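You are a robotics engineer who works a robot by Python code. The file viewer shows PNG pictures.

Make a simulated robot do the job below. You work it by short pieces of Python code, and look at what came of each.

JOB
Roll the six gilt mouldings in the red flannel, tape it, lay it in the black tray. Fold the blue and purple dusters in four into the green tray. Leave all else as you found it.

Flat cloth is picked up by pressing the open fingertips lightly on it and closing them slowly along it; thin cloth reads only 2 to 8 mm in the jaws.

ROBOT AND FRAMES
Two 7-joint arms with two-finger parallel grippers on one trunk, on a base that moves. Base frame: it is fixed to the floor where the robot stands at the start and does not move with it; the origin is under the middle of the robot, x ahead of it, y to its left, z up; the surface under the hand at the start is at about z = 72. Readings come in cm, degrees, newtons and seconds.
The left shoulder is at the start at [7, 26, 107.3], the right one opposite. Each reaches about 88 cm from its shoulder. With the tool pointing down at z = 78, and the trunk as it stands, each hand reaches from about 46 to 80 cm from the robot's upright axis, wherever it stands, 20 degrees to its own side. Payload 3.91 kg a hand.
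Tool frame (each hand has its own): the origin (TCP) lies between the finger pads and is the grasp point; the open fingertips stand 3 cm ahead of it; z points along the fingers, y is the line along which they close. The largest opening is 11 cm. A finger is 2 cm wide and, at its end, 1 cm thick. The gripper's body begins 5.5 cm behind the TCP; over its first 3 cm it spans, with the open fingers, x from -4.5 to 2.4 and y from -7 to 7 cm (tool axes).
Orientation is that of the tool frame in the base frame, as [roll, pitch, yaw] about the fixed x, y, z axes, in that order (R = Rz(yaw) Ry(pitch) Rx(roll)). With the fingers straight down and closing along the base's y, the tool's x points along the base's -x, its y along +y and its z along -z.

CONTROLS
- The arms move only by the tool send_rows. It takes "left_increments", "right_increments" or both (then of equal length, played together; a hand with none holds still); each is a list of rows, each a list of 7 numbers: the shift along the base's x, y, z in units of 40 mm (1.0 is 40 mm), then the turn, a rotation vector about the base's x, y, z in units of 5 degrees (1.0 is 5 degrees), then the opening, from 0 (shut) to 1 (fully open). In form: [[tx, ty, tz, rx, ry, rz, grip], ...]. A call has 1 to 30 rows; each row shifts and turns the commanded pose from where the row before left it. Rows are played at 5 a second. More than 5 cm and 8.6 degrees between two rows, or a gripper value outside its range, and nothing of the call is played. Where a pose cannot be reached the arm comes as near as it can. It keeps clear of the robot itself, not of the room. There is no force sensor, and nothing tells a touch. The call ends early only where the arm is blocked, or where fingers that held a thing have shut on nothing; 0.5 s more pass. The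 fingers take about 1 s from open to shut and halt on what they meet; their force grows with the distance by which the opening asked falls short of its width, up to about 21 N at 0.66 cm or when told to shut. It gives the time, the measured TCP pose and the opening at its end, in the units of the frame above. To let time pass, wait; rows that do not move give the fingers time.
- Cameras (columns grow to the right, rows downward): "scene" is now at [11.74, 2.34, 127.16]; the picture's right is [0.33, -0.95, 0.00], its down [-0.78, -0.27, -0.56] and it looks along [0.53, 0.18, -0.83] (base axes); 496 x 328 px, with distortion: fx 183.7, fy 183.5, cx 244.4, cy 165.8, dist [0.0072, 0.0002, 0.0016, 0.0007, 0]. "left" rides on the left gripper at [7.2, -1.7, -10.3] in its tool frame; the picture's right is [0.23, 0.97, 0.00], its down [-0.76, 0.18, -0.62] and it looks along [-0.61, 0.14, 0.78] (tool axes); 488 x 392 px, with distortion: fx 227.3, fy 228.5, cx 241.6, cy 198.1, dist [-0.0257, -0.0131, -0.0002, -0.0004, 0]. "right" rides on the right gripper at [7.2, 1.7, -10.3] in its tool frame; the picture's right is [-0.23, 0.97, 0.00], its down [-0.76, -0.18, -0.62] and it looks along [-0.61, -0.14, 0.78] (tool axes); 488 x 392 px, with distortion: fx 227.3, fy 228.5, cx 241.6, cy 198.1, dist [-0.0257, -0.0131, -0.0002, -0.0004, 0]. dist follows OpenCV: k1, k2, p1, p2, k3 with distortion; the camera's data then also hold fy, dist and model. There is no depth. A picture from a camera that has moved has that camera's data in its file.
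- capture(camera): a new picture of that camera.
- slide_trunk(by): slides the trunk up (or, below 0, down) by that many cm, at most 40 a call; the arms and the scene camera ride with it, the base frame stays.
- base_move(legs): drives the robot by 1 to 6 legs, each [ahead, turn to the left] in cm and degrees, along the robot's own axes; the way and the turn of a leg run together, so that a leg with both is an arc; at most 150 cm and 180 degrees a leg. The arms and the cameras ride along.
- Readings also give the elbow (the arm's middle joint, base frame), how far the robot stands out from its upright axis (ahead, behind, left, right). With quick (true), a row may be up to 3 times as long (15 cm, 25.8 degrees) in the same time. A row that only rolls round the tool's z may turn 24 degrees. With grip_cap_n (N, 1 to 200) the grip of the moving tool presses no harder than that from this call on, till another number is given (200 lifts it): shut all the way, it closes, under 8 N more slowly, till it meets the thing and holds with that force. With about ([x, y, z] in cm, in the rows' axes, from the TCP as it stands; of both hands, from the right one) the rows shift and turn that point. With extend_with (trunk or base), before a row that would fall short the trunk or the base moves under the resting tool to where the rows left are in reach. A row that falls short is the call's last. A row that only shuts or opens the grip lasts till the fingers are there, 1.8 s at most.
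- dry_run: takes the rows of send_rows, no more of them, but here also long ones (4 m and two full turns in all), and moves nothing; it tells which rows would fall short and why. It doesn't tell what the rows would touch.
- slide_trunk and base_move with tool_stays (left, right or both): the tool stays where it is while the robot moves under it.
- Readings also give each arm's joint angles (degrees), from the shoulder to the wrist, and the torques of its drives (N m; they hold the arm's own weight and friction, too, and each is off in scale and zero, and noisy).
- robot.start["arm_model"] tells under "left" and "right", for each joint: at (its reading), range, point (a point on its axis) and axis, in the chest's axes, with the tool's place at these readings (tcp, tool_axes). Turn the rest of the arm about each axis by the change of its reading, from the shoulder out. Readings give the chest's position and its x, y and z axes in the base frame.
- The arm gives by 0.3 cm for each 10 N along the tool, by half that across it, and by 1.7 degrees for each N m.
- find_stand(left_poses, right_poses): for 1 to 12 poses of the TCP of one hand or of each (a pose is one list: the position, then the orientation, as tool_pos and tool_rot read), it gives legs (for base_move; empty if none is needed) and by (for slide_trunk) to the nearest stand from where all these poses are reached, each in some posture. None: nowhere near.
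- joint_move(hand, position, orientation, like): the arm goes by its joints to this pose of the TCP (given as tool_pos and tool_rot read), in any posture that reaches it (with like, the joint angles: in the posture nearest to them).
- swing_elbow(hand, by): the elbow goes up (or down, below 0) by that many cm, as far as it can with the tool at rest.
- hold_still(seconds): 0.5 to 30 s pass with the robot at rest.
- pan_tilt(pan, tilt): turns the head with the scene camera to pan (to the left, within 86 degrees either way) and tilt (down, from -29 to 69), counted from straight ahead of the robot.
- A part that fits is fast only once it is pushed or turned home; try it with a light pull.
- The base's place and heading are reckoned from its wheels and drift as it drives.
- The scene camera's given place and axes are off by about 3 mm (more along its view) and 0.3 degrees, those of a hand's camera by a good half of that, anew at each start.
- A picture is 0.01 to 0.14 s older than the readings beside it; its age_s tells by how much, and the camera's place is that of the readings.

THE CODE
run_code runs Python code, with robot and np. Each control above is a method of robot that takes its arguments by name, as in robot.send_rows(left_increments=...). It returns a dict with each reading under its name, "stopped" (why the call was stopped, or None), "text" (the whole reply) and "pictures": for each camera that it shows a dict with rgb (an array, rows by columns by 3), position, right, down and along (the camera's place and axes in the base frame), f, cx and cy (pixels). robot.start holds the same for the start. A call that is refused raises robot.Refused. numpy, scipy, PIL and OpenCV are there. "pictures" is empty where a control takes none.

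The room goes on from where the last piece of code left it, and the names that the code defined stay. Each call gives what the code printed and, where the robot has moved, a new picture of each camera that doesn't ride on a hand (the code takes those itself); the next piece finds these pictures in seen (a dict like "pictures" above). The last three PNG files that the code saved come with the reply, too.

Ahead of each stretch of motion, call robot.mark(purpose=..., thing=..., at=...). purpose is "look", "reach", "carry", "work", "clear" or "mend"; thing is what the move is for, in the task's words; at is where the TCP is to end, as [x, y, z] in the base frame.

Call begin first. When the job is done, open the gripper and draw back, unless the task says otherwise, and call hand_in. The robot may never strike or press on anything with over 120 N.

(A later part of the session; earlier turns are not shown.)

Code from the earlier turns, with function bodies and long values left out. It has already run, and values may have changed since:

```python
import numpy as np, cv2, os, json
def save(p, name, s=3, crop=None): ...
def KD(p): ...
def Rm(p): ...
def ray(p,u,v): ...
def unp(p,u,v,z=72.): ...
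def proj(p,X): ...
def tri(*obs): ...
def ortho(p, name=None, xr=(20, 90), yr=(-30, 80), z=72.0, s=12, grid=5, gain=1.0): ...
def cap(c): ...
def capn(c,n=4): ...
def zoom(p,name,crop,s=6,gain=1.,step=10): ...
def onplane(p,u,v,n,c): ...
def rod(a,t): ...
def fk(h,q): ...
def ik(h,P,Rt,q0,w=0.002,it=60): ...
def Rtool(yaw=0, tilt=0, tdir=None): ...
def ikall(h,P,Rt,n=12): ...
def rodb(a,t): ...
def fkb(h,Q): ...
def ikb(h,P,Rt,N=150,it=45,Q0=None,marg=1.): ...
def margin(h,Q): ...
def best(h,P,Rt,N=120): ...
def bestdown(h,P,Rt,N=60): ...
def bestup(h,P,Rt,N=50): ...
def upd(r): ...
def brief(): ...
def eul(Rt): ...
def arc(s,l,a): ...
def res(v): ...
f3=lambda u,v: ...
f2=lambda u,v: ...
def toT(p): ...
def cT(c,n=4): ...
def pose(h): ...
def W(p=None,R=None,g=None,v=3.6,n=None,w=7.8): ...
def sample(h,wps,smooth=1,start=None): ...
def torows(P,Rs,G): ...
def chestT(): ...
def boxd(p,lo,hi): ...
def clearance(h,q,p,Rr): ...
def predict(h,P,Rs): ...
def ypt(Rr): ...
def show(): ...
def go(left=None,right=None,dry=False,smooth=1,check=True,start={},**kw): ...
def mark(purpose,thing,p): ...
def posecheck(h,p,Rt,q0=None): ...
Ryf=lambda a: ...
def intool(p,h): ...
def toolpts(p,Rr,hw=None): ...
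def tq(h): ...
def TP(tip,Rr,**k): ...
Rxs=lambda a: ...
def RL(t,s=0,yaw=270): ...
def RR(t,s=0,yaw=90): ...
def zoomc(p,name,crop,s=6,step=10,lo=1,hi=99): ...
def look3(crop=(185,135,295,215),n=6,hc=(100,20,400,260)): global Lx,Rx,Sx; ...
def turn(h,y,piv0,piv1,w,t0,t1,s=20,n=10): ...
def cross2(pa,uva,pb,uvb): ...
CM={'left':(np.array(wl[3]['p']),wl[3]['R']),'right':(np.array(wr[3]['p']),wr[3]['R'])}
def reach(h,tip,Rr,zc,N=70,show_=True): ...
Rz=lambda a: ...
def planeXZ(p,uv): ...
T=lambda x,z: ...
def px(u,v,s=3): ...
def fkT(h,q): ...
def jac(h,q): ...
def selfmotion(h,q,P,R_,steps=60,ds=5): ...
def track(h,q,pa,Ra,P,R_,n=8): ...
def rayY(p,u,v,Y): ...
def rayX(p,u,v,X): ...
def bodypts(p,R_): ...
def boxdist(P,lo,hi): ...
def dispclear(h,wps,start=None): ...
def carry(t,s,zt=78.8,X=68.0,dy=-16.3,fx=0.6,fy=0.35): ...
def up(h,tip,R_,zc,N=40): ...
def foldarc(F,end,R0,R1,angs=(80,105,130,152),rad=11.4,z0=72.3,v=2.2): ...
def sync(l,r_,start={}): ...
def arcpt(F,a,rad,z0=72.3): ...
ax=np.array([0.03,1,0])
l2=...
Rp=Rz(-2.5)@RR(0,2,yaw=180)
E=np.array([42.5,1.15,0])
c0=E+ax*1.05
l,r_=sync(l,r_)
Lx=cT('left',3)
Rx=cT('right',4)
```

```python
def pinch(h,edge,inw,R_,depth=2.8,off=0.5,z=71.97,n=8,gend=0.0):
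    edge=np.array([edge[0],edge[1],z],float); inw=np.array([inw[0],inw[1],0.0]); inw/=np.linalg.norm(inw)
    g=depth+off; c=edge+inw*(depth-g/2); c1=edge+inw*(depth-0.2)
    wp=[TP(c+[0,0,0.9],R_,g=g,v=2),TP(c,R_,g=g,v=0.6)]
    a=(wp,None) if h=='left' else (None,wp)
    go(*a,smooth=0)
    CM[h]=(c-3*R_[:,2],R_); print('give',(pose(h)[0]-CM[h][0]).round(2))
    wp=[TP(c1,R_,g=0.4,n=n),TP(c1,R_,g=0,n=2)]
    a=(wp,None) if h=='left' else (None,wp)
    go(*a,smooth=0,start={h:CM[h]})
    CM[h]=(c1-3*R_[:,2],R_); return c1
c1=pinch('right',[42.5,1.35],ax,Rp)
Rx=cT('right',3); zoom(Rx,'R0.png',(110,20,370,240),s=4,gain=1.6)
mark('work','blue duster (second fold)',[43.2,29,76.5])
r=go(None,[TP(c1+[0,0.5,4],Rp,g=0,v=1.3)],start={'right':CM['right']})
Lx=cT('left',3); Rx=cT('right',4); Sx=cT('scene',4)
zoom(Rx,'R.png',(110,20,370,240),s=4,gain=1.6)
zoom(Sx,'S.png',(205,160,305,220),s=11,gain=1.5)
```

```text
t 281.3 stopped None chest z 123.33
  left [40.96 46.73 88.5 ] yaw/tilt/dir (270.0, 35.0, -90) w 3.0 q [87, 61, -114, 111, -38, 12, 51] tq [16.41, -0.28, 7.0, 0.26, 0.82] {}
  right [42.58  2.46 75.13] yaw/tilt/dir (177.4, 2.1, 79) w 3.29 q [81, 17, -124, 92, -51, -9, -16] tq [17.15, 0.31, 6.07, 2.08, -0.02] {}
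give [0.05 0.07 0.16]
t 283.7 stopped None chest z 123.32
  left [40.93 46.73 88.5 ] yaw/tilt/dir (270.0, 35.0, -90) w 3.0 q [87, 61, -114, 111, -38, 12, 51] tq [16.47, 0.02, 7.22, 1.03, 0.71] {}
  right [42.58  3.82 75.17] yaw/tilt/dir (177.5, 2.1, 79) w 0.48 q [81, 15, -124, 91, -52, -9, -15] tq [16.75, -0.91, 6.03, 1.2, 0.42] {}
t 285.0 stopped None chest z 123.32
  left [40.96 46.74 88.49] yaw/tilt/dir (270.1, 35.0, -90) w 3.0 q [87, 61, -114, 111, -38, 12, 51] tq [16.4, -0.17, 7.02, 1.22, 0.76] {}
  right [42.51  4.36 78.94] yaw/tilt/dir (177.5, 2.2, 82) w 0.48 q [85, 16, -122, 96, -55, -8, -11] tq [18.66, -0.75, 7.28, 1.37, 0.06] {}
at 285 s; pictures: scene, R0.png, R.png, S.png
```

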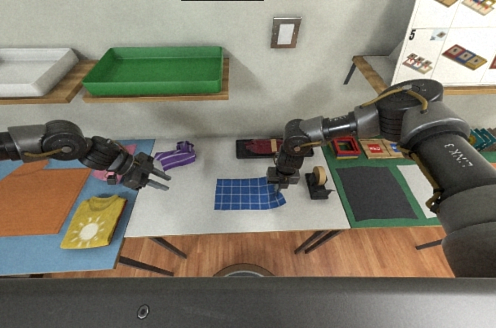

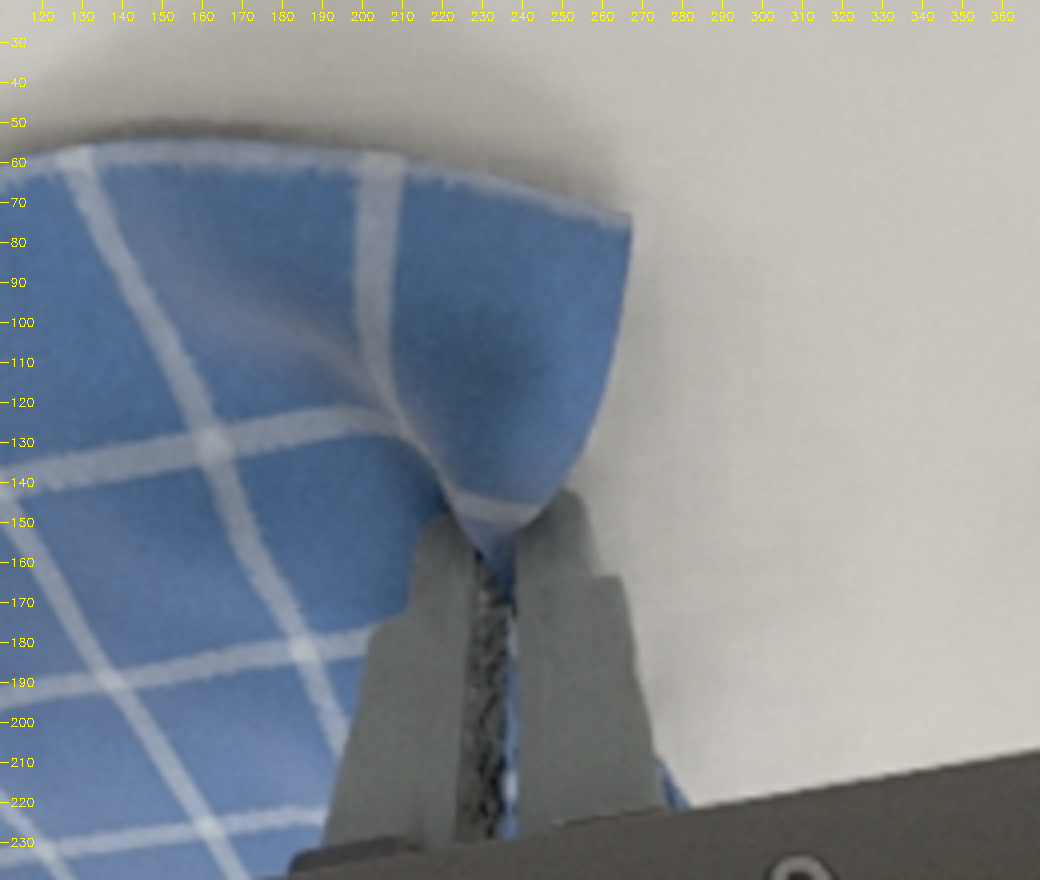

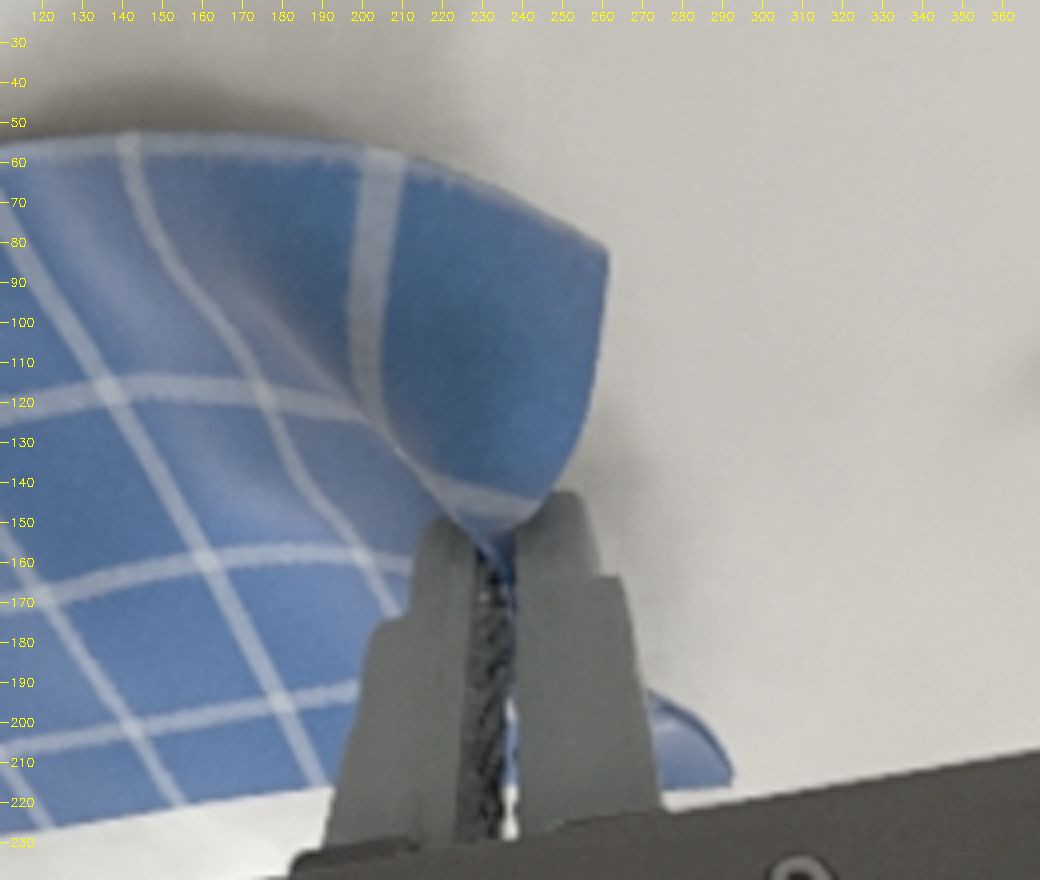

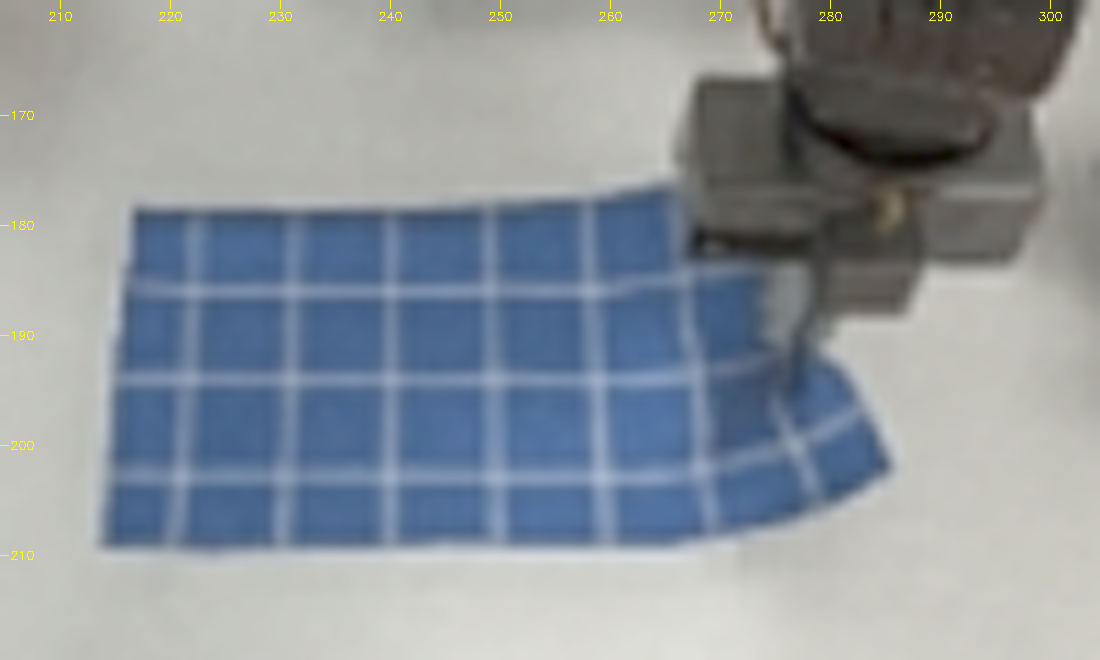

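```python
def arc2(a,rad=11.3,F=(42.9,16.2),z0=72.4):
    return np.array([F[0]-ax[0]*rad*np.cos(np.radians(a)),F[1]-rad*np.cos(np.radians(a)),z0+rad*np.sin(np.radians(a))])
Rq=Rz(-1.5)@RR(0,3,yaw=180)
r_=[TP(arc2(a),Rq,g=0,v=2.5) for a in (45,70,95,120,145)]
go(None,r_,dry=True)
r=go(None,r_)
Lx=cT('left',3); Rx=cT('right',4); Sx=cT('scene',4)
zoom(Rx,'R.png',(110,20,400,240),s=4,gain=1.6); zoom(Lx,'L.png',(150,70,340,240),s=5,gain=2.0)
zoom(Sx,'S.png',(195,160,295,220),s=11,gain=1.5)
```

```text
rows {'right': 11}
 pred right err 0.0 margin 10 {'shelfL': 5.6, 'tray': 7.4} q [85, -13, -117, 73, -61, 3, -3]
every row is in reach
t 287.9 stopped None chest z 123.28
  left [40.97 46.72 88.49] yaw/tilt/dir (270.1, 35.0, -90) w 3.0 q [87, 61, -114, 111, -38, 12, 51] tq [16.37, 0.52, 7.58, 1.08, 0.77] {}
  right [43.21 25.3  81.92] yaw/tilt/dir (178.2, 2.8, 82) w 0.48 q [85, -13, -116, 73, -62, 2, -3] tq [19.33, -0.91, 7.89, 0.49, 0.16] {}
at 288 s; pictures: scene, R.png, L.png, S.png
```

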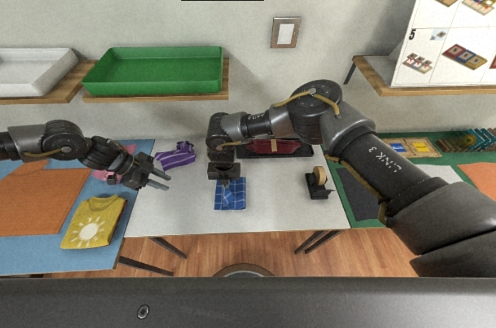

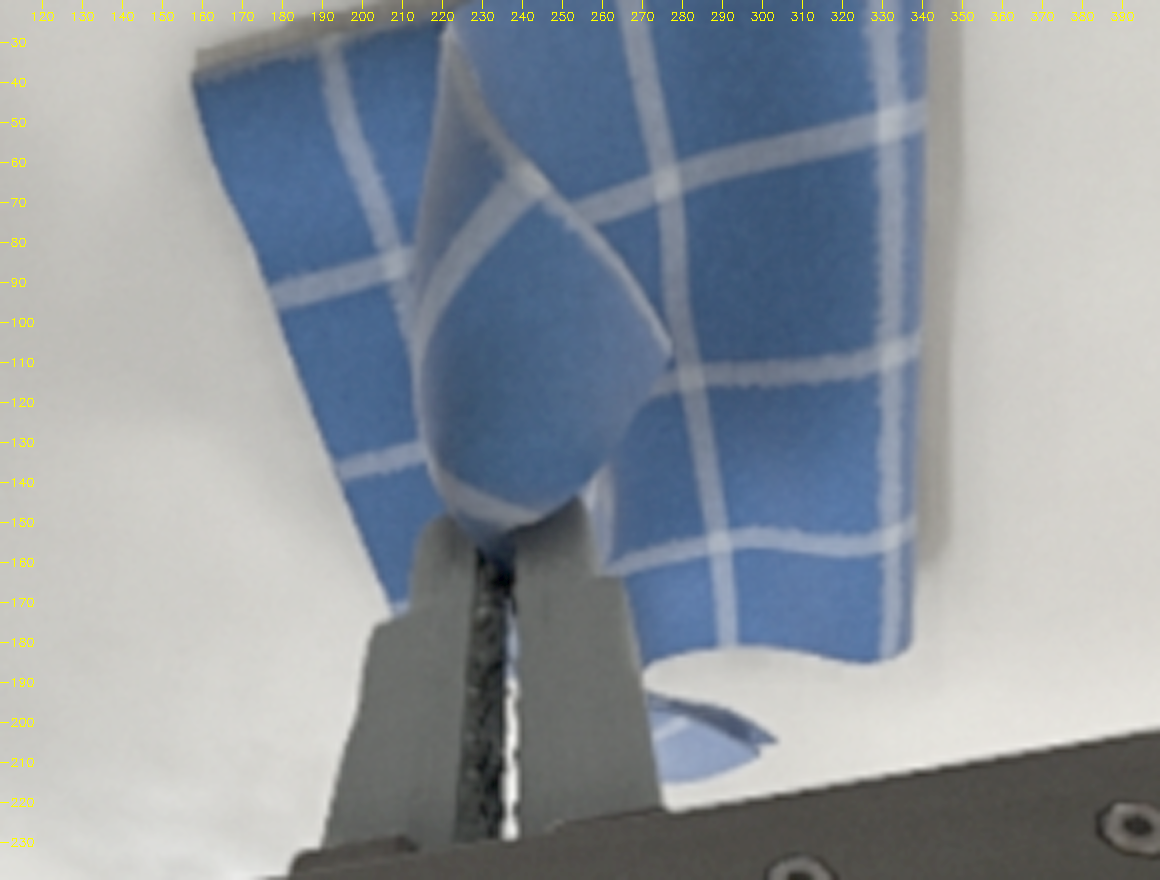

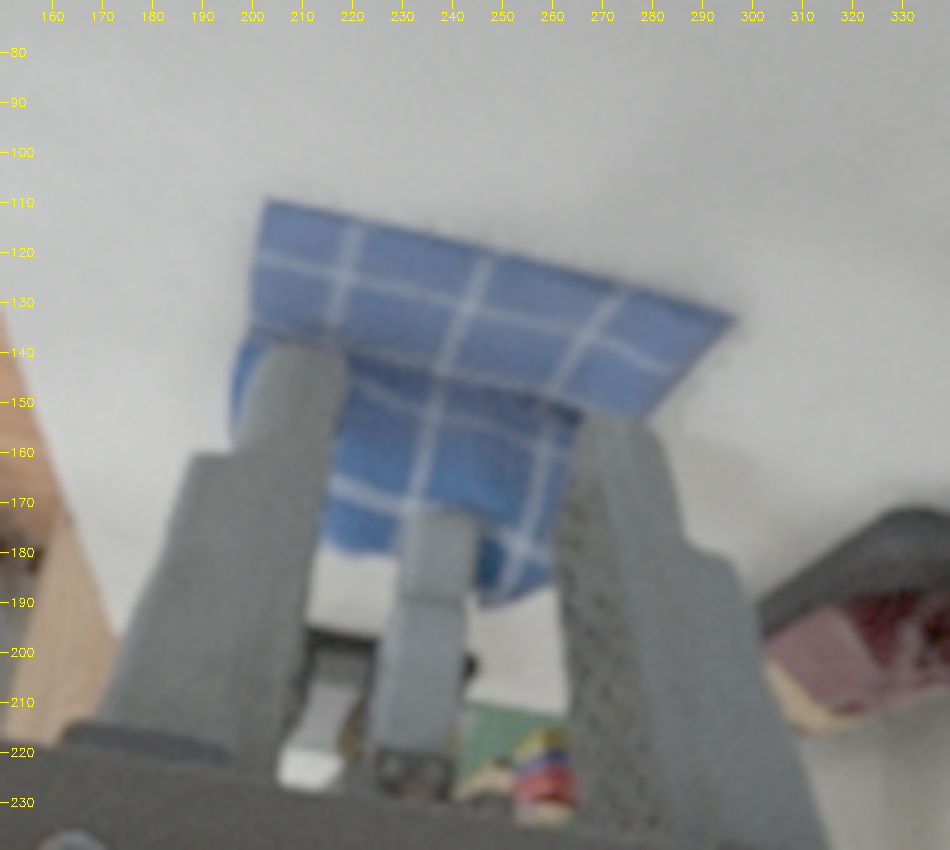

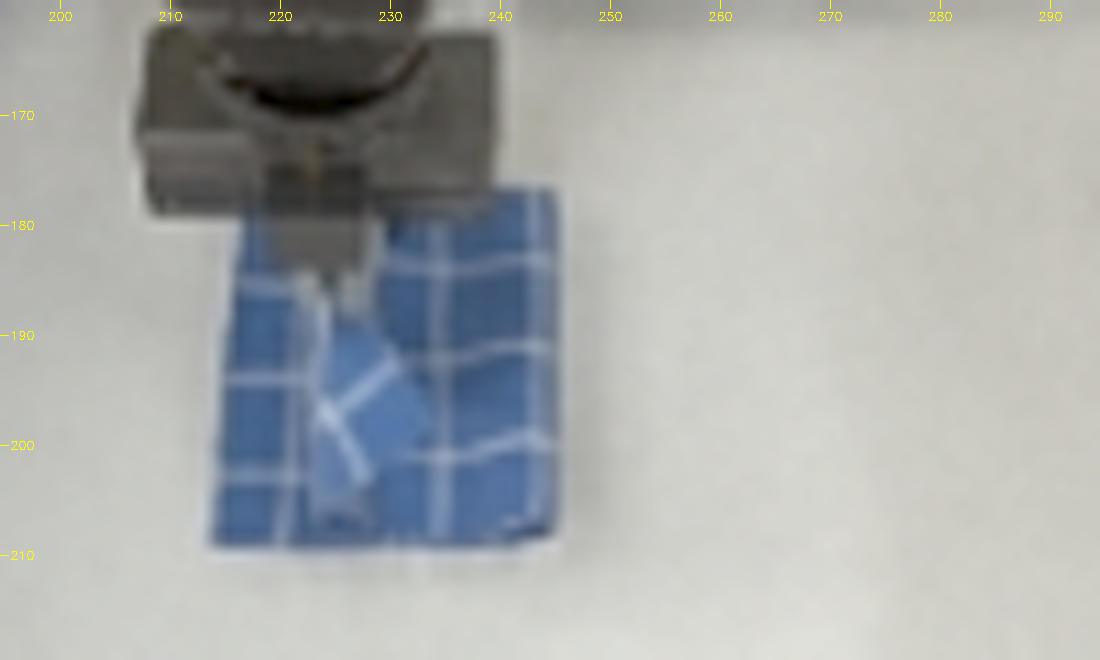

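```python
mark('mend','blue duster (lift the strip to fold it the other way)',[43,14.8,104])
Rq=Rz(-1)@RR(0,4,yaw=180)
r_=[TP([43,22,86],Rq,g=0,v=2.5),TP([43,17,96],Rq,g=0,v=2.5),TP([43,14.5,101.5],Rq,g=0,v=1.5)]
r2=[TP([43,18.5,98],Rq,g=0,v=1.6),TP([43,30,85],Rz(-1)@RR(0,8,yaw=180),g=0,v=2)]
go(None,r_+r2,dry=True)
r=go(None,r_)
r=robot.hold_still(seconds=0.8); upd(r)
Lx=cT('left',2); Rx=cT('right',2); Sx=cT('scene',3)
zoom(Rx,'R.png',(110,20,400,240),s=4,gain=1.6); zoom(Lx,'L.png',(150,70,340,240),s=5,gain=2.0)
zoom(Sx,'S.png',(205,130,305,220),s=11,gain=1.5)
```

```text
rows {'right': 27}
 pred right err 0.0 margin 9 {'shelfL': 1.1, 'tray': 3.0} q [90, -14, -111, 75, -62, 5, 0]
every row is in reach
t 291.2 stopped None chest z 123.26
  left [40.98 46.71 88.47] yaw/tilt/dir (270.1, 35.0, -90) w 3.0 q [87, 61, -114, 111, -38, 12, 51] tq [17.2, 0.45, 7.28, 1.15, 0.68] {}
  right [ 43.03  14.26 104.48] yaw/tilt/dir (179.2, 4.1, 92) w 0.48 q [112, 8, -107, 104, -68, 18, 5] tq [18.51, 0.99, 7.95, -0.96, 0.28] {}
at 293 s; pictures: scene, R.png, L.png, S.png
```

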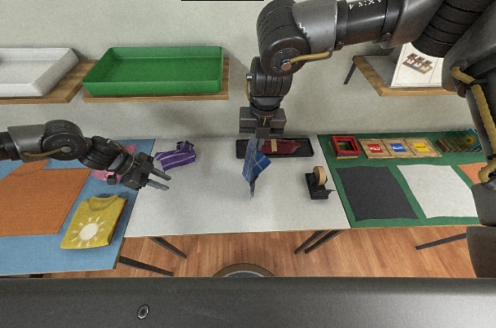

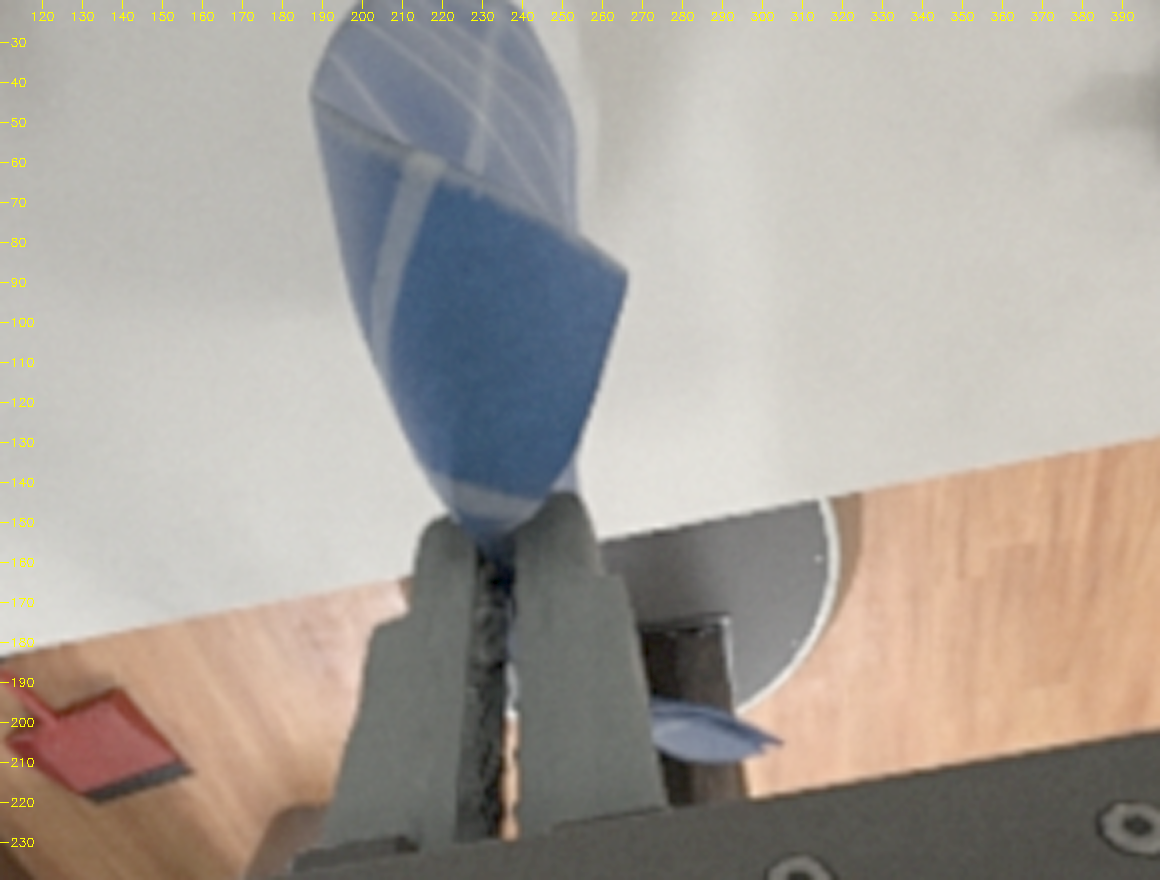

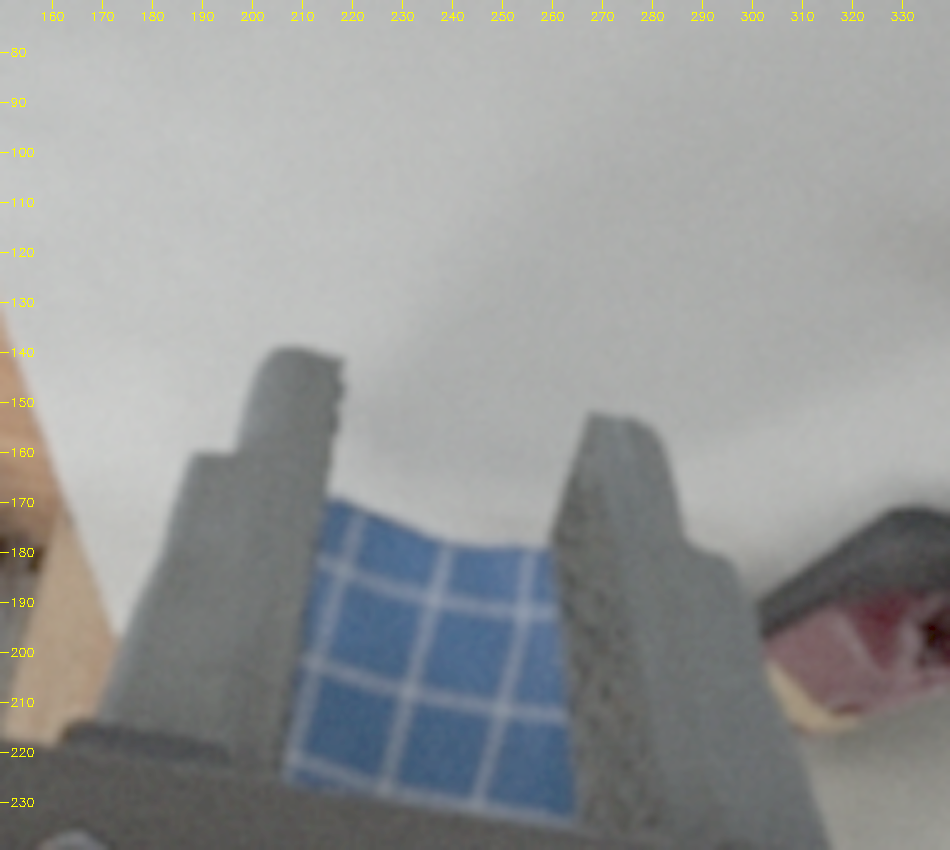

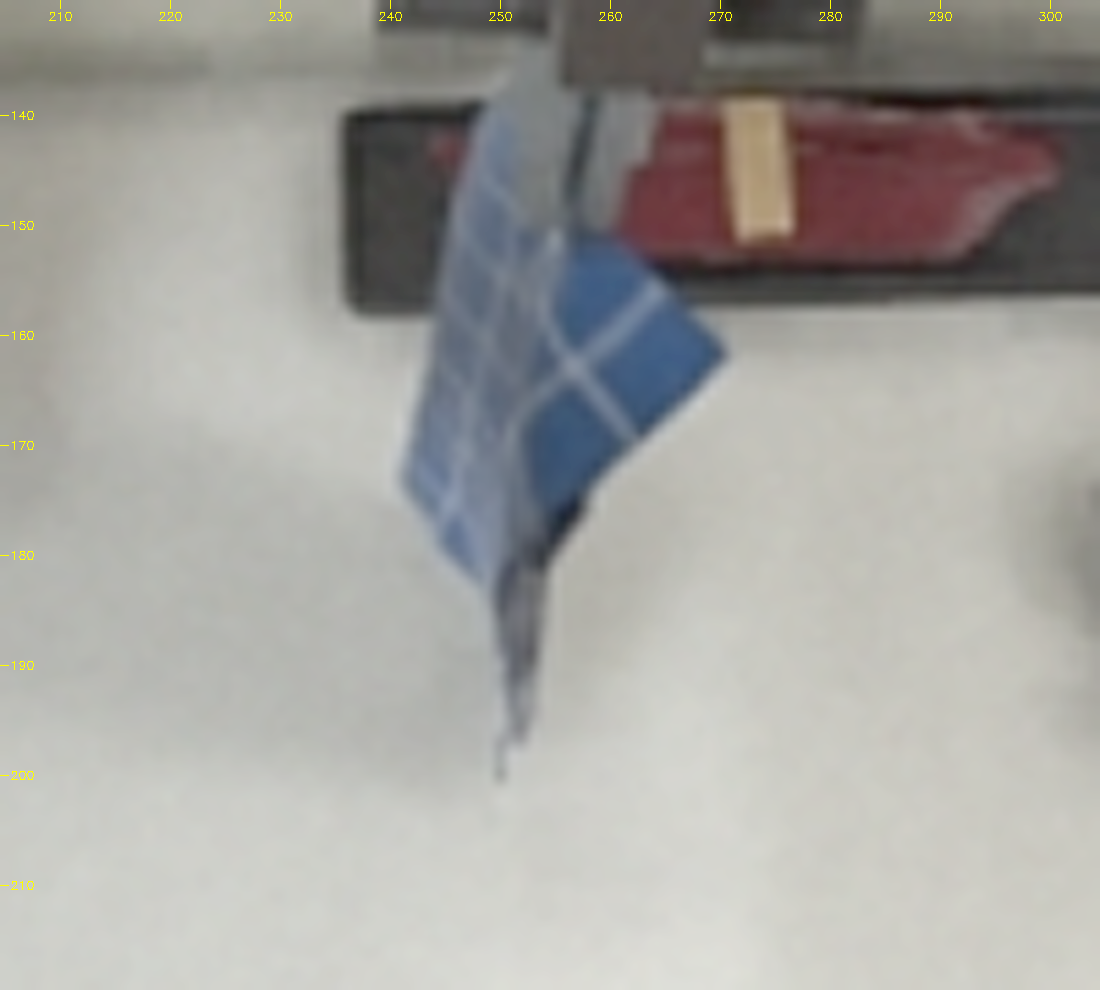

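```python
mark('work','blue duster (second fold)',[40.5,29.5,88])
r2=[TP([42.0,18.5,98],Rq,g=0,v=1.6),TP([40.5,30.5,85],Rz(2)@RR(2,8,yaw=180),g=0,v=2)]
go(None,r2,dry=True)
l=[TP([40,48,87],RL(0,35),g=3)]
r=go(None,r2)
Lx=cT('left',3); Rx=cT('right',3); Sx=cT('scene',6)
save(Rx,'R.png',2); zoom(Lx,'L.png',(150,70,340,240),s=5,gain=2.0)
ortho(Sx,'O.png',xr=(28,58),yr=(6,42),z=72.4,s=28,grid=2,gain=1.3)
```

```text
rows {'right': 13}
 pred right err 0.0 margin 7 {'shelfL': 2.1, 'tray': 4.2} q [93, -15, -114, 83, -58, 3, 5]
every row is in reach
t 295.9 stopped None chest z 123.27
  left [40.97 46.74 88.48] yaw/tilt/dir (270.1, 35.0, -90) w 3.0 q [87, 61, -114, 111, -38, 12, 51] tq [16.49, 0.09, 6.87, 0.64, 0.77] {}
  right [40.41 30.1  87.99] yaw/tilt/dir (182.0, 8.1, 78) w 0.48 q [92, -15, -113, 82, -59, 2, 4] tq [17.15, -0.06, 8.04, 0.46, 0.26] {}
at 296 s; pictures: scene, R.png, L.png, O.png
```

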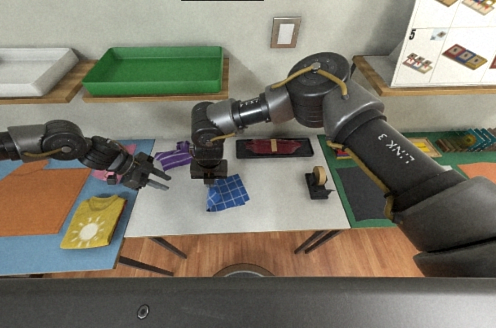

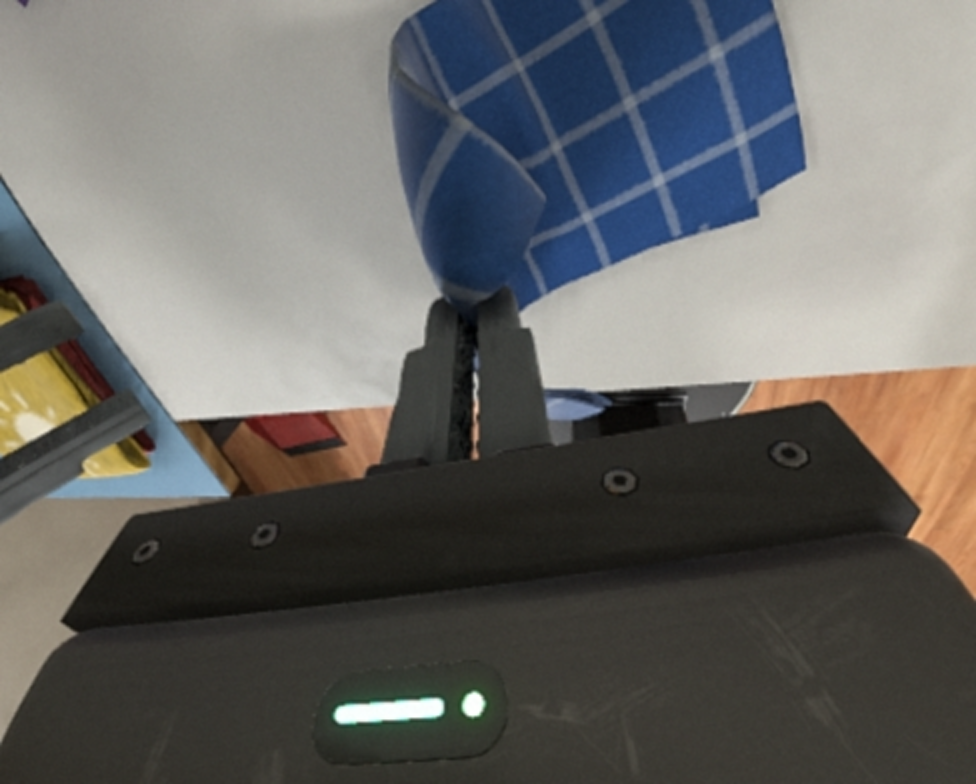

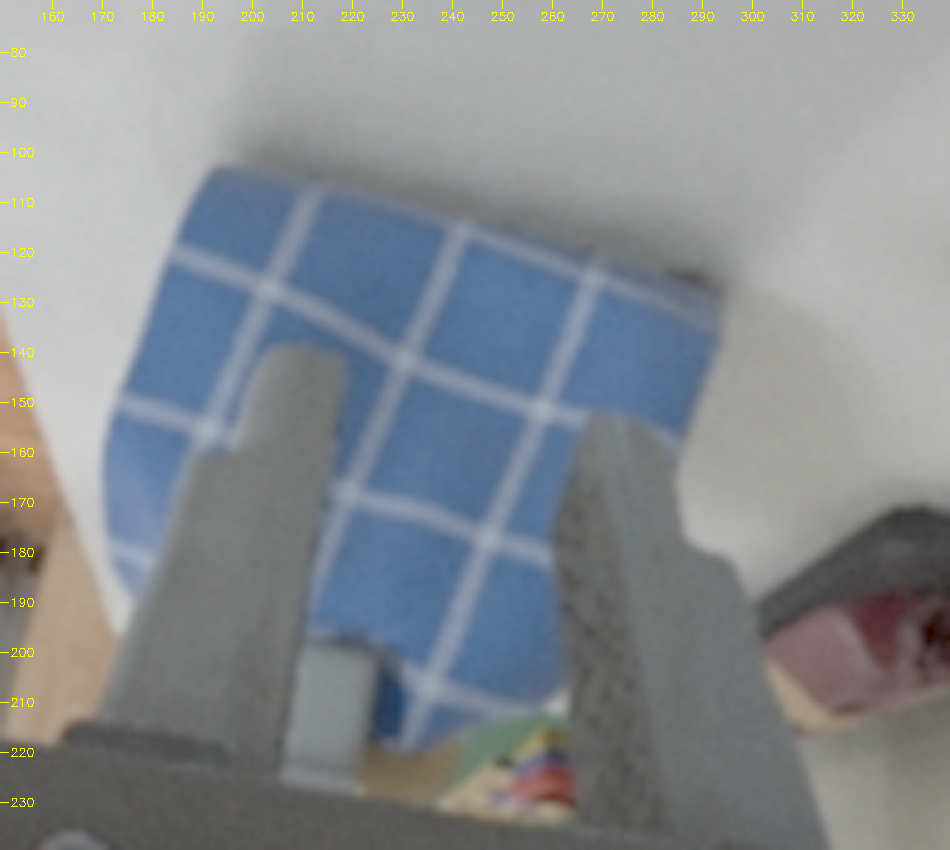

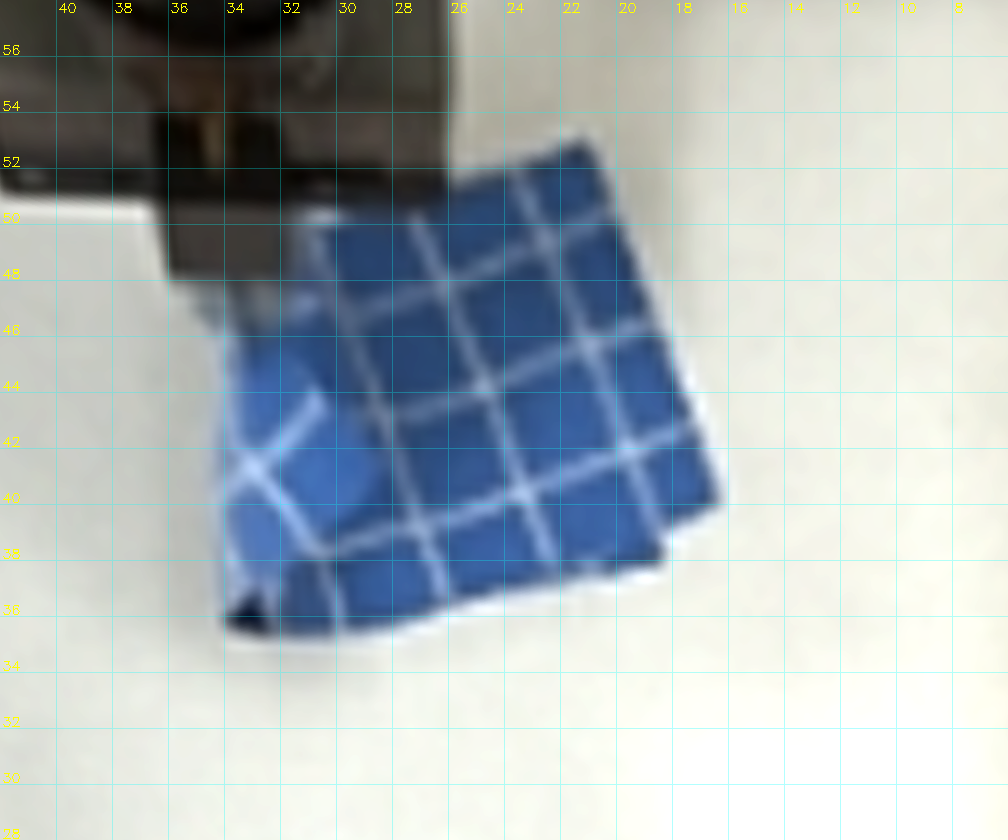

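```python
F=np.array([42.0,31.9]); Eend=np.array([45.25,21.55]); d=(Eend-F)/np.linalg.norm(Eend-F)
def arc3(a,rad,z0=72.5): 
    xy=F+d*rad*np.cos(np.radians(a)); return np.array([xy[0],xy[1],z0+rad*np.sin(np.radians(a))])
Rf=Rz(16)@RR(0,6,yaw=180)
r_=[TP(arc3(90,10.6),Rz(10)@RR(0,8,yaw=180),g=0,v=1.5),TP(arc3(62,10.5),Rf,g=0,v=2.2),TP(arc3(38,10.6),Rf,g=0,v=2.2),TP(arc3(18,10.8),Rf,g=0,v=1.8)]
go(None,r_,dry=True)
r=go(None,r_)
Lx=cT('left',3); Rx=cT('right',3); Sx=cT('scene',6)
save(Rx,'R.png',2); zoom(Lx,'L.png',(150,70,340,240),s=5,gain=2.0)
ortho(Sx,'O.png',xr=(28,58),yr=(6,42),z=72.6,s=28,grid=2,gain=1.3)
```

```text
rows {'right': 10}
 pred right err 0.0 margin 5 {'shelfL': 4.4, 'tray': 6.6} q [85, -9, -126, 72, -49, 8, -23]
every row is in reach
t 298.6 stopped None chest z 123.19
  left [40.97 46.72 88.48] yaw/tilt/dir (270.1, 35.0, -90) w 3.0 q [87, 61, -114, 111, -38, 12, 51] tq [17.05, 0.12, 7.69, 1.27, 0.66] {}
  right [45.17 21.76 78.81] yaw/tilt/dir (195.9, 6.2, 107) w 0.48 q [85, -9, -125, 72, -50, 7, -23] tq [18.94, -1.53, 6.72, -0.31, 0.29] {}
at 299 s; pictures: scene, R.png, L.png, O.png
```

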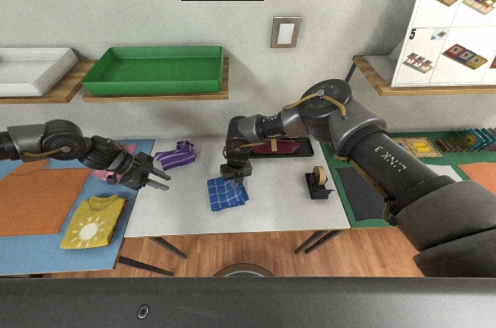

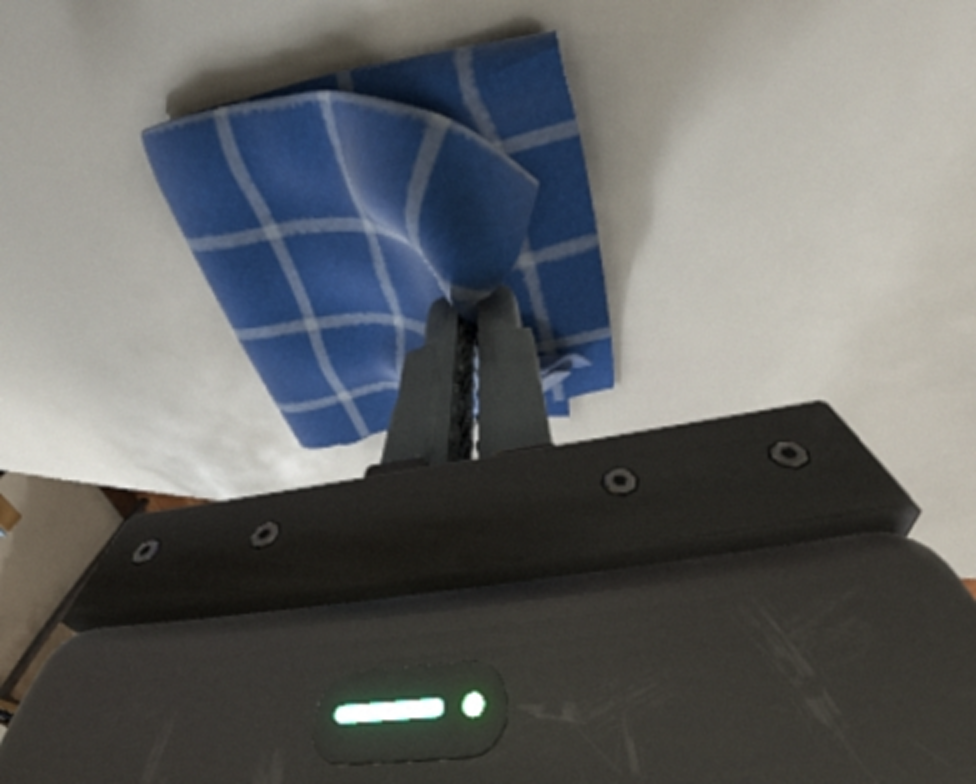

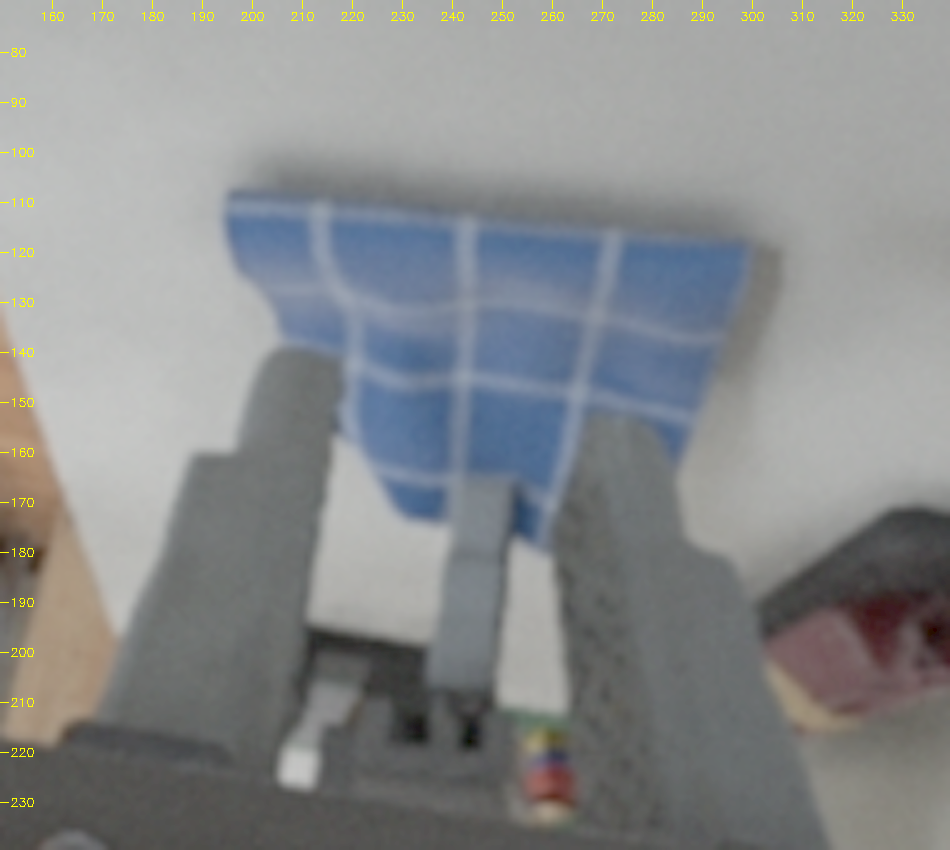

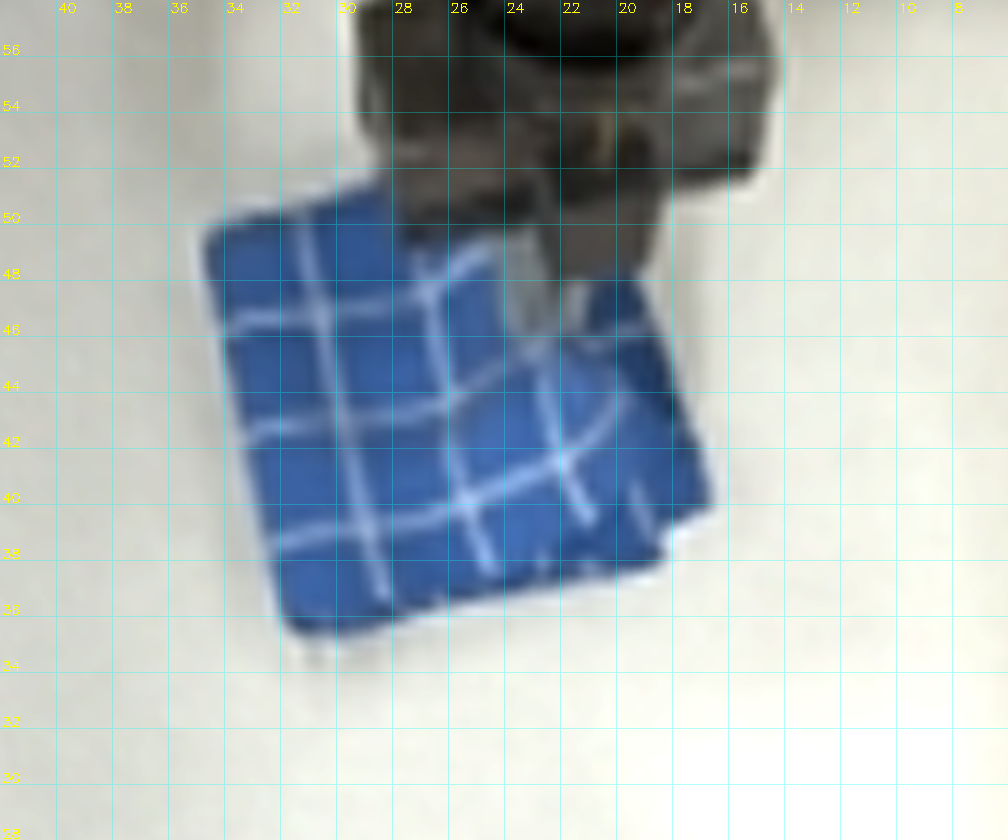

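```python
e=np.array([45.35,21.1,73.15]); d3=np.array([d[0],d[1],0])
r=go(None,[TP(e+[0,0,1.2]+0.1*d3,Rf,g=0,v=1.2),TP(e,Rf,g=0,v=0.8)])
mark('clear','blue duster',[44,6,89])
r_=[TP(e+1.7*d3+[0,0,0.15],Rf,g=3.8,n=4),TP(e+2.2*d3+[0,0,4],Rf,g=4,v=2),TP([44,8,86],RR(0,14,yaw=140),g=4)]
r=go(None,r_)
Lx=cT('left',3); Rx=cT('right',3); Sx=cT('scene',6)
save(Rx,'R.png',2); zoom(Lx,'L.png',(150,70,340,240),s=5,gain=2.0)
ortho(Sx,'O.png',xr=(28,58),yr=(6,42),z=72.7,s=28,grid=2,gain=1.3)
```

```text
t 299.8 stopped None chest z 123.19
  left [40.97 46.74 88.48] yaw/tilt/dir (270.1, 35.0, -90) w 3.0 q [87, 61, -114, 111, -38, 12, 51] tq [16.71, 0.35, 7.7, 0.77, 0.73] {}
  right [45.47 20.82 76.15] yaw/tilt/dir (196.0, 6.1, 107) w 0.48 q [82, -9, -127, 69, -48, 7, -26] tq [19.11, -1.54, 6.5, 0.16, 0.24] {}
t 303.2 stopped None chest z 123.19
  left [40.96 46.74 88.47] yaw/tilt/dir (270.1, 35.0, -90) w 3.0 q [87, 61, -114, 111, -38, 12, 51] tq [17.04, -0.06, 6.86, 0.9, 0.64] {}
  right [43.95  7.28 88.91] yaw/tilt/dir (140.0, 14.0, 90) w 4.07 q [90, 24, -109, 104, -58, -1, 26] tq [18.54, -0.81, 8.48, 0.94, 0.5] {}
at 303 s; pictures: scene, R.png, L.png, O.png
```

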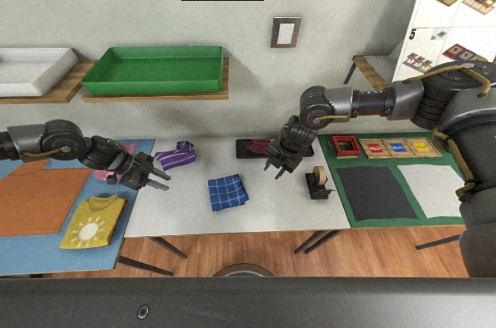

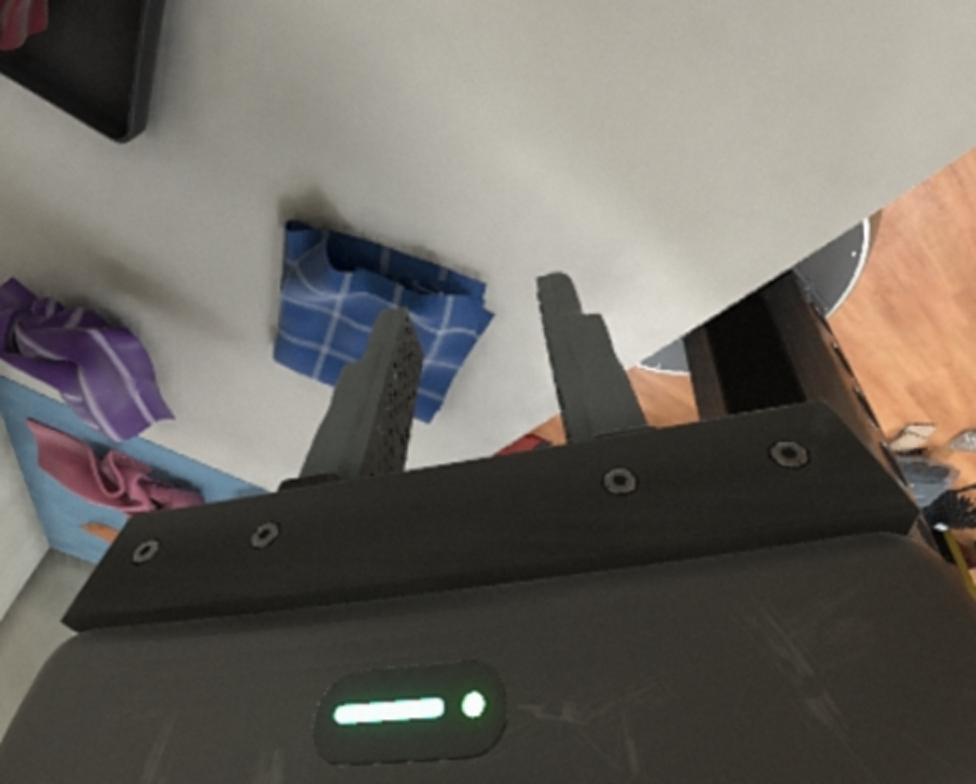

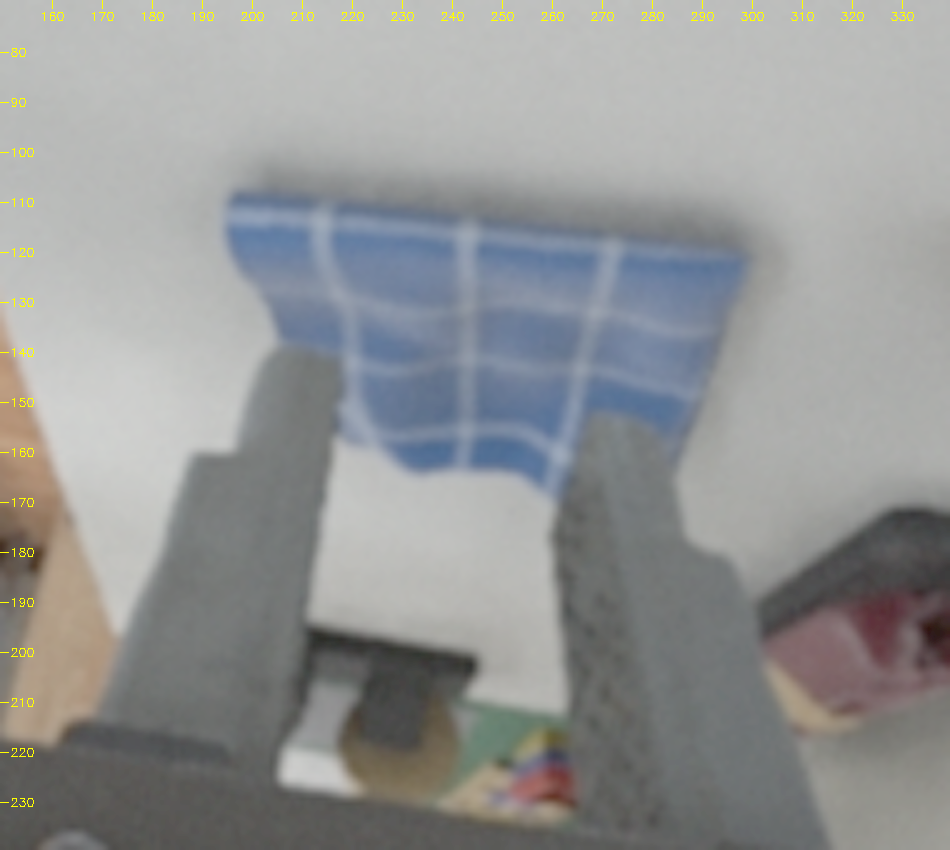

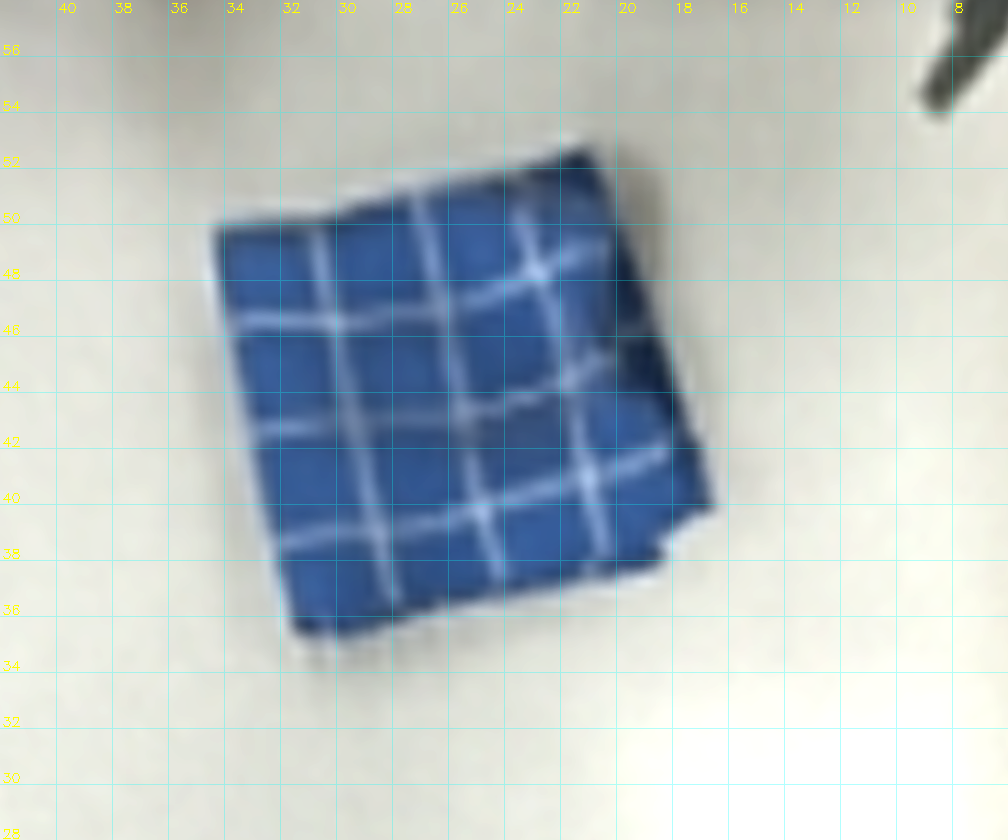

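```python
Rx=cT('right',12); Sx=cT('scene',12)
zoom(Rx,'R.png',(130,100,255,215),s=9,gain=2.0)
zoom(Sx,'S.png',(70,35,240,110),s=8,gain=1.2)
S_tray123=Sx
```

```text
at 303 s; pictures: R.png, S.png
```

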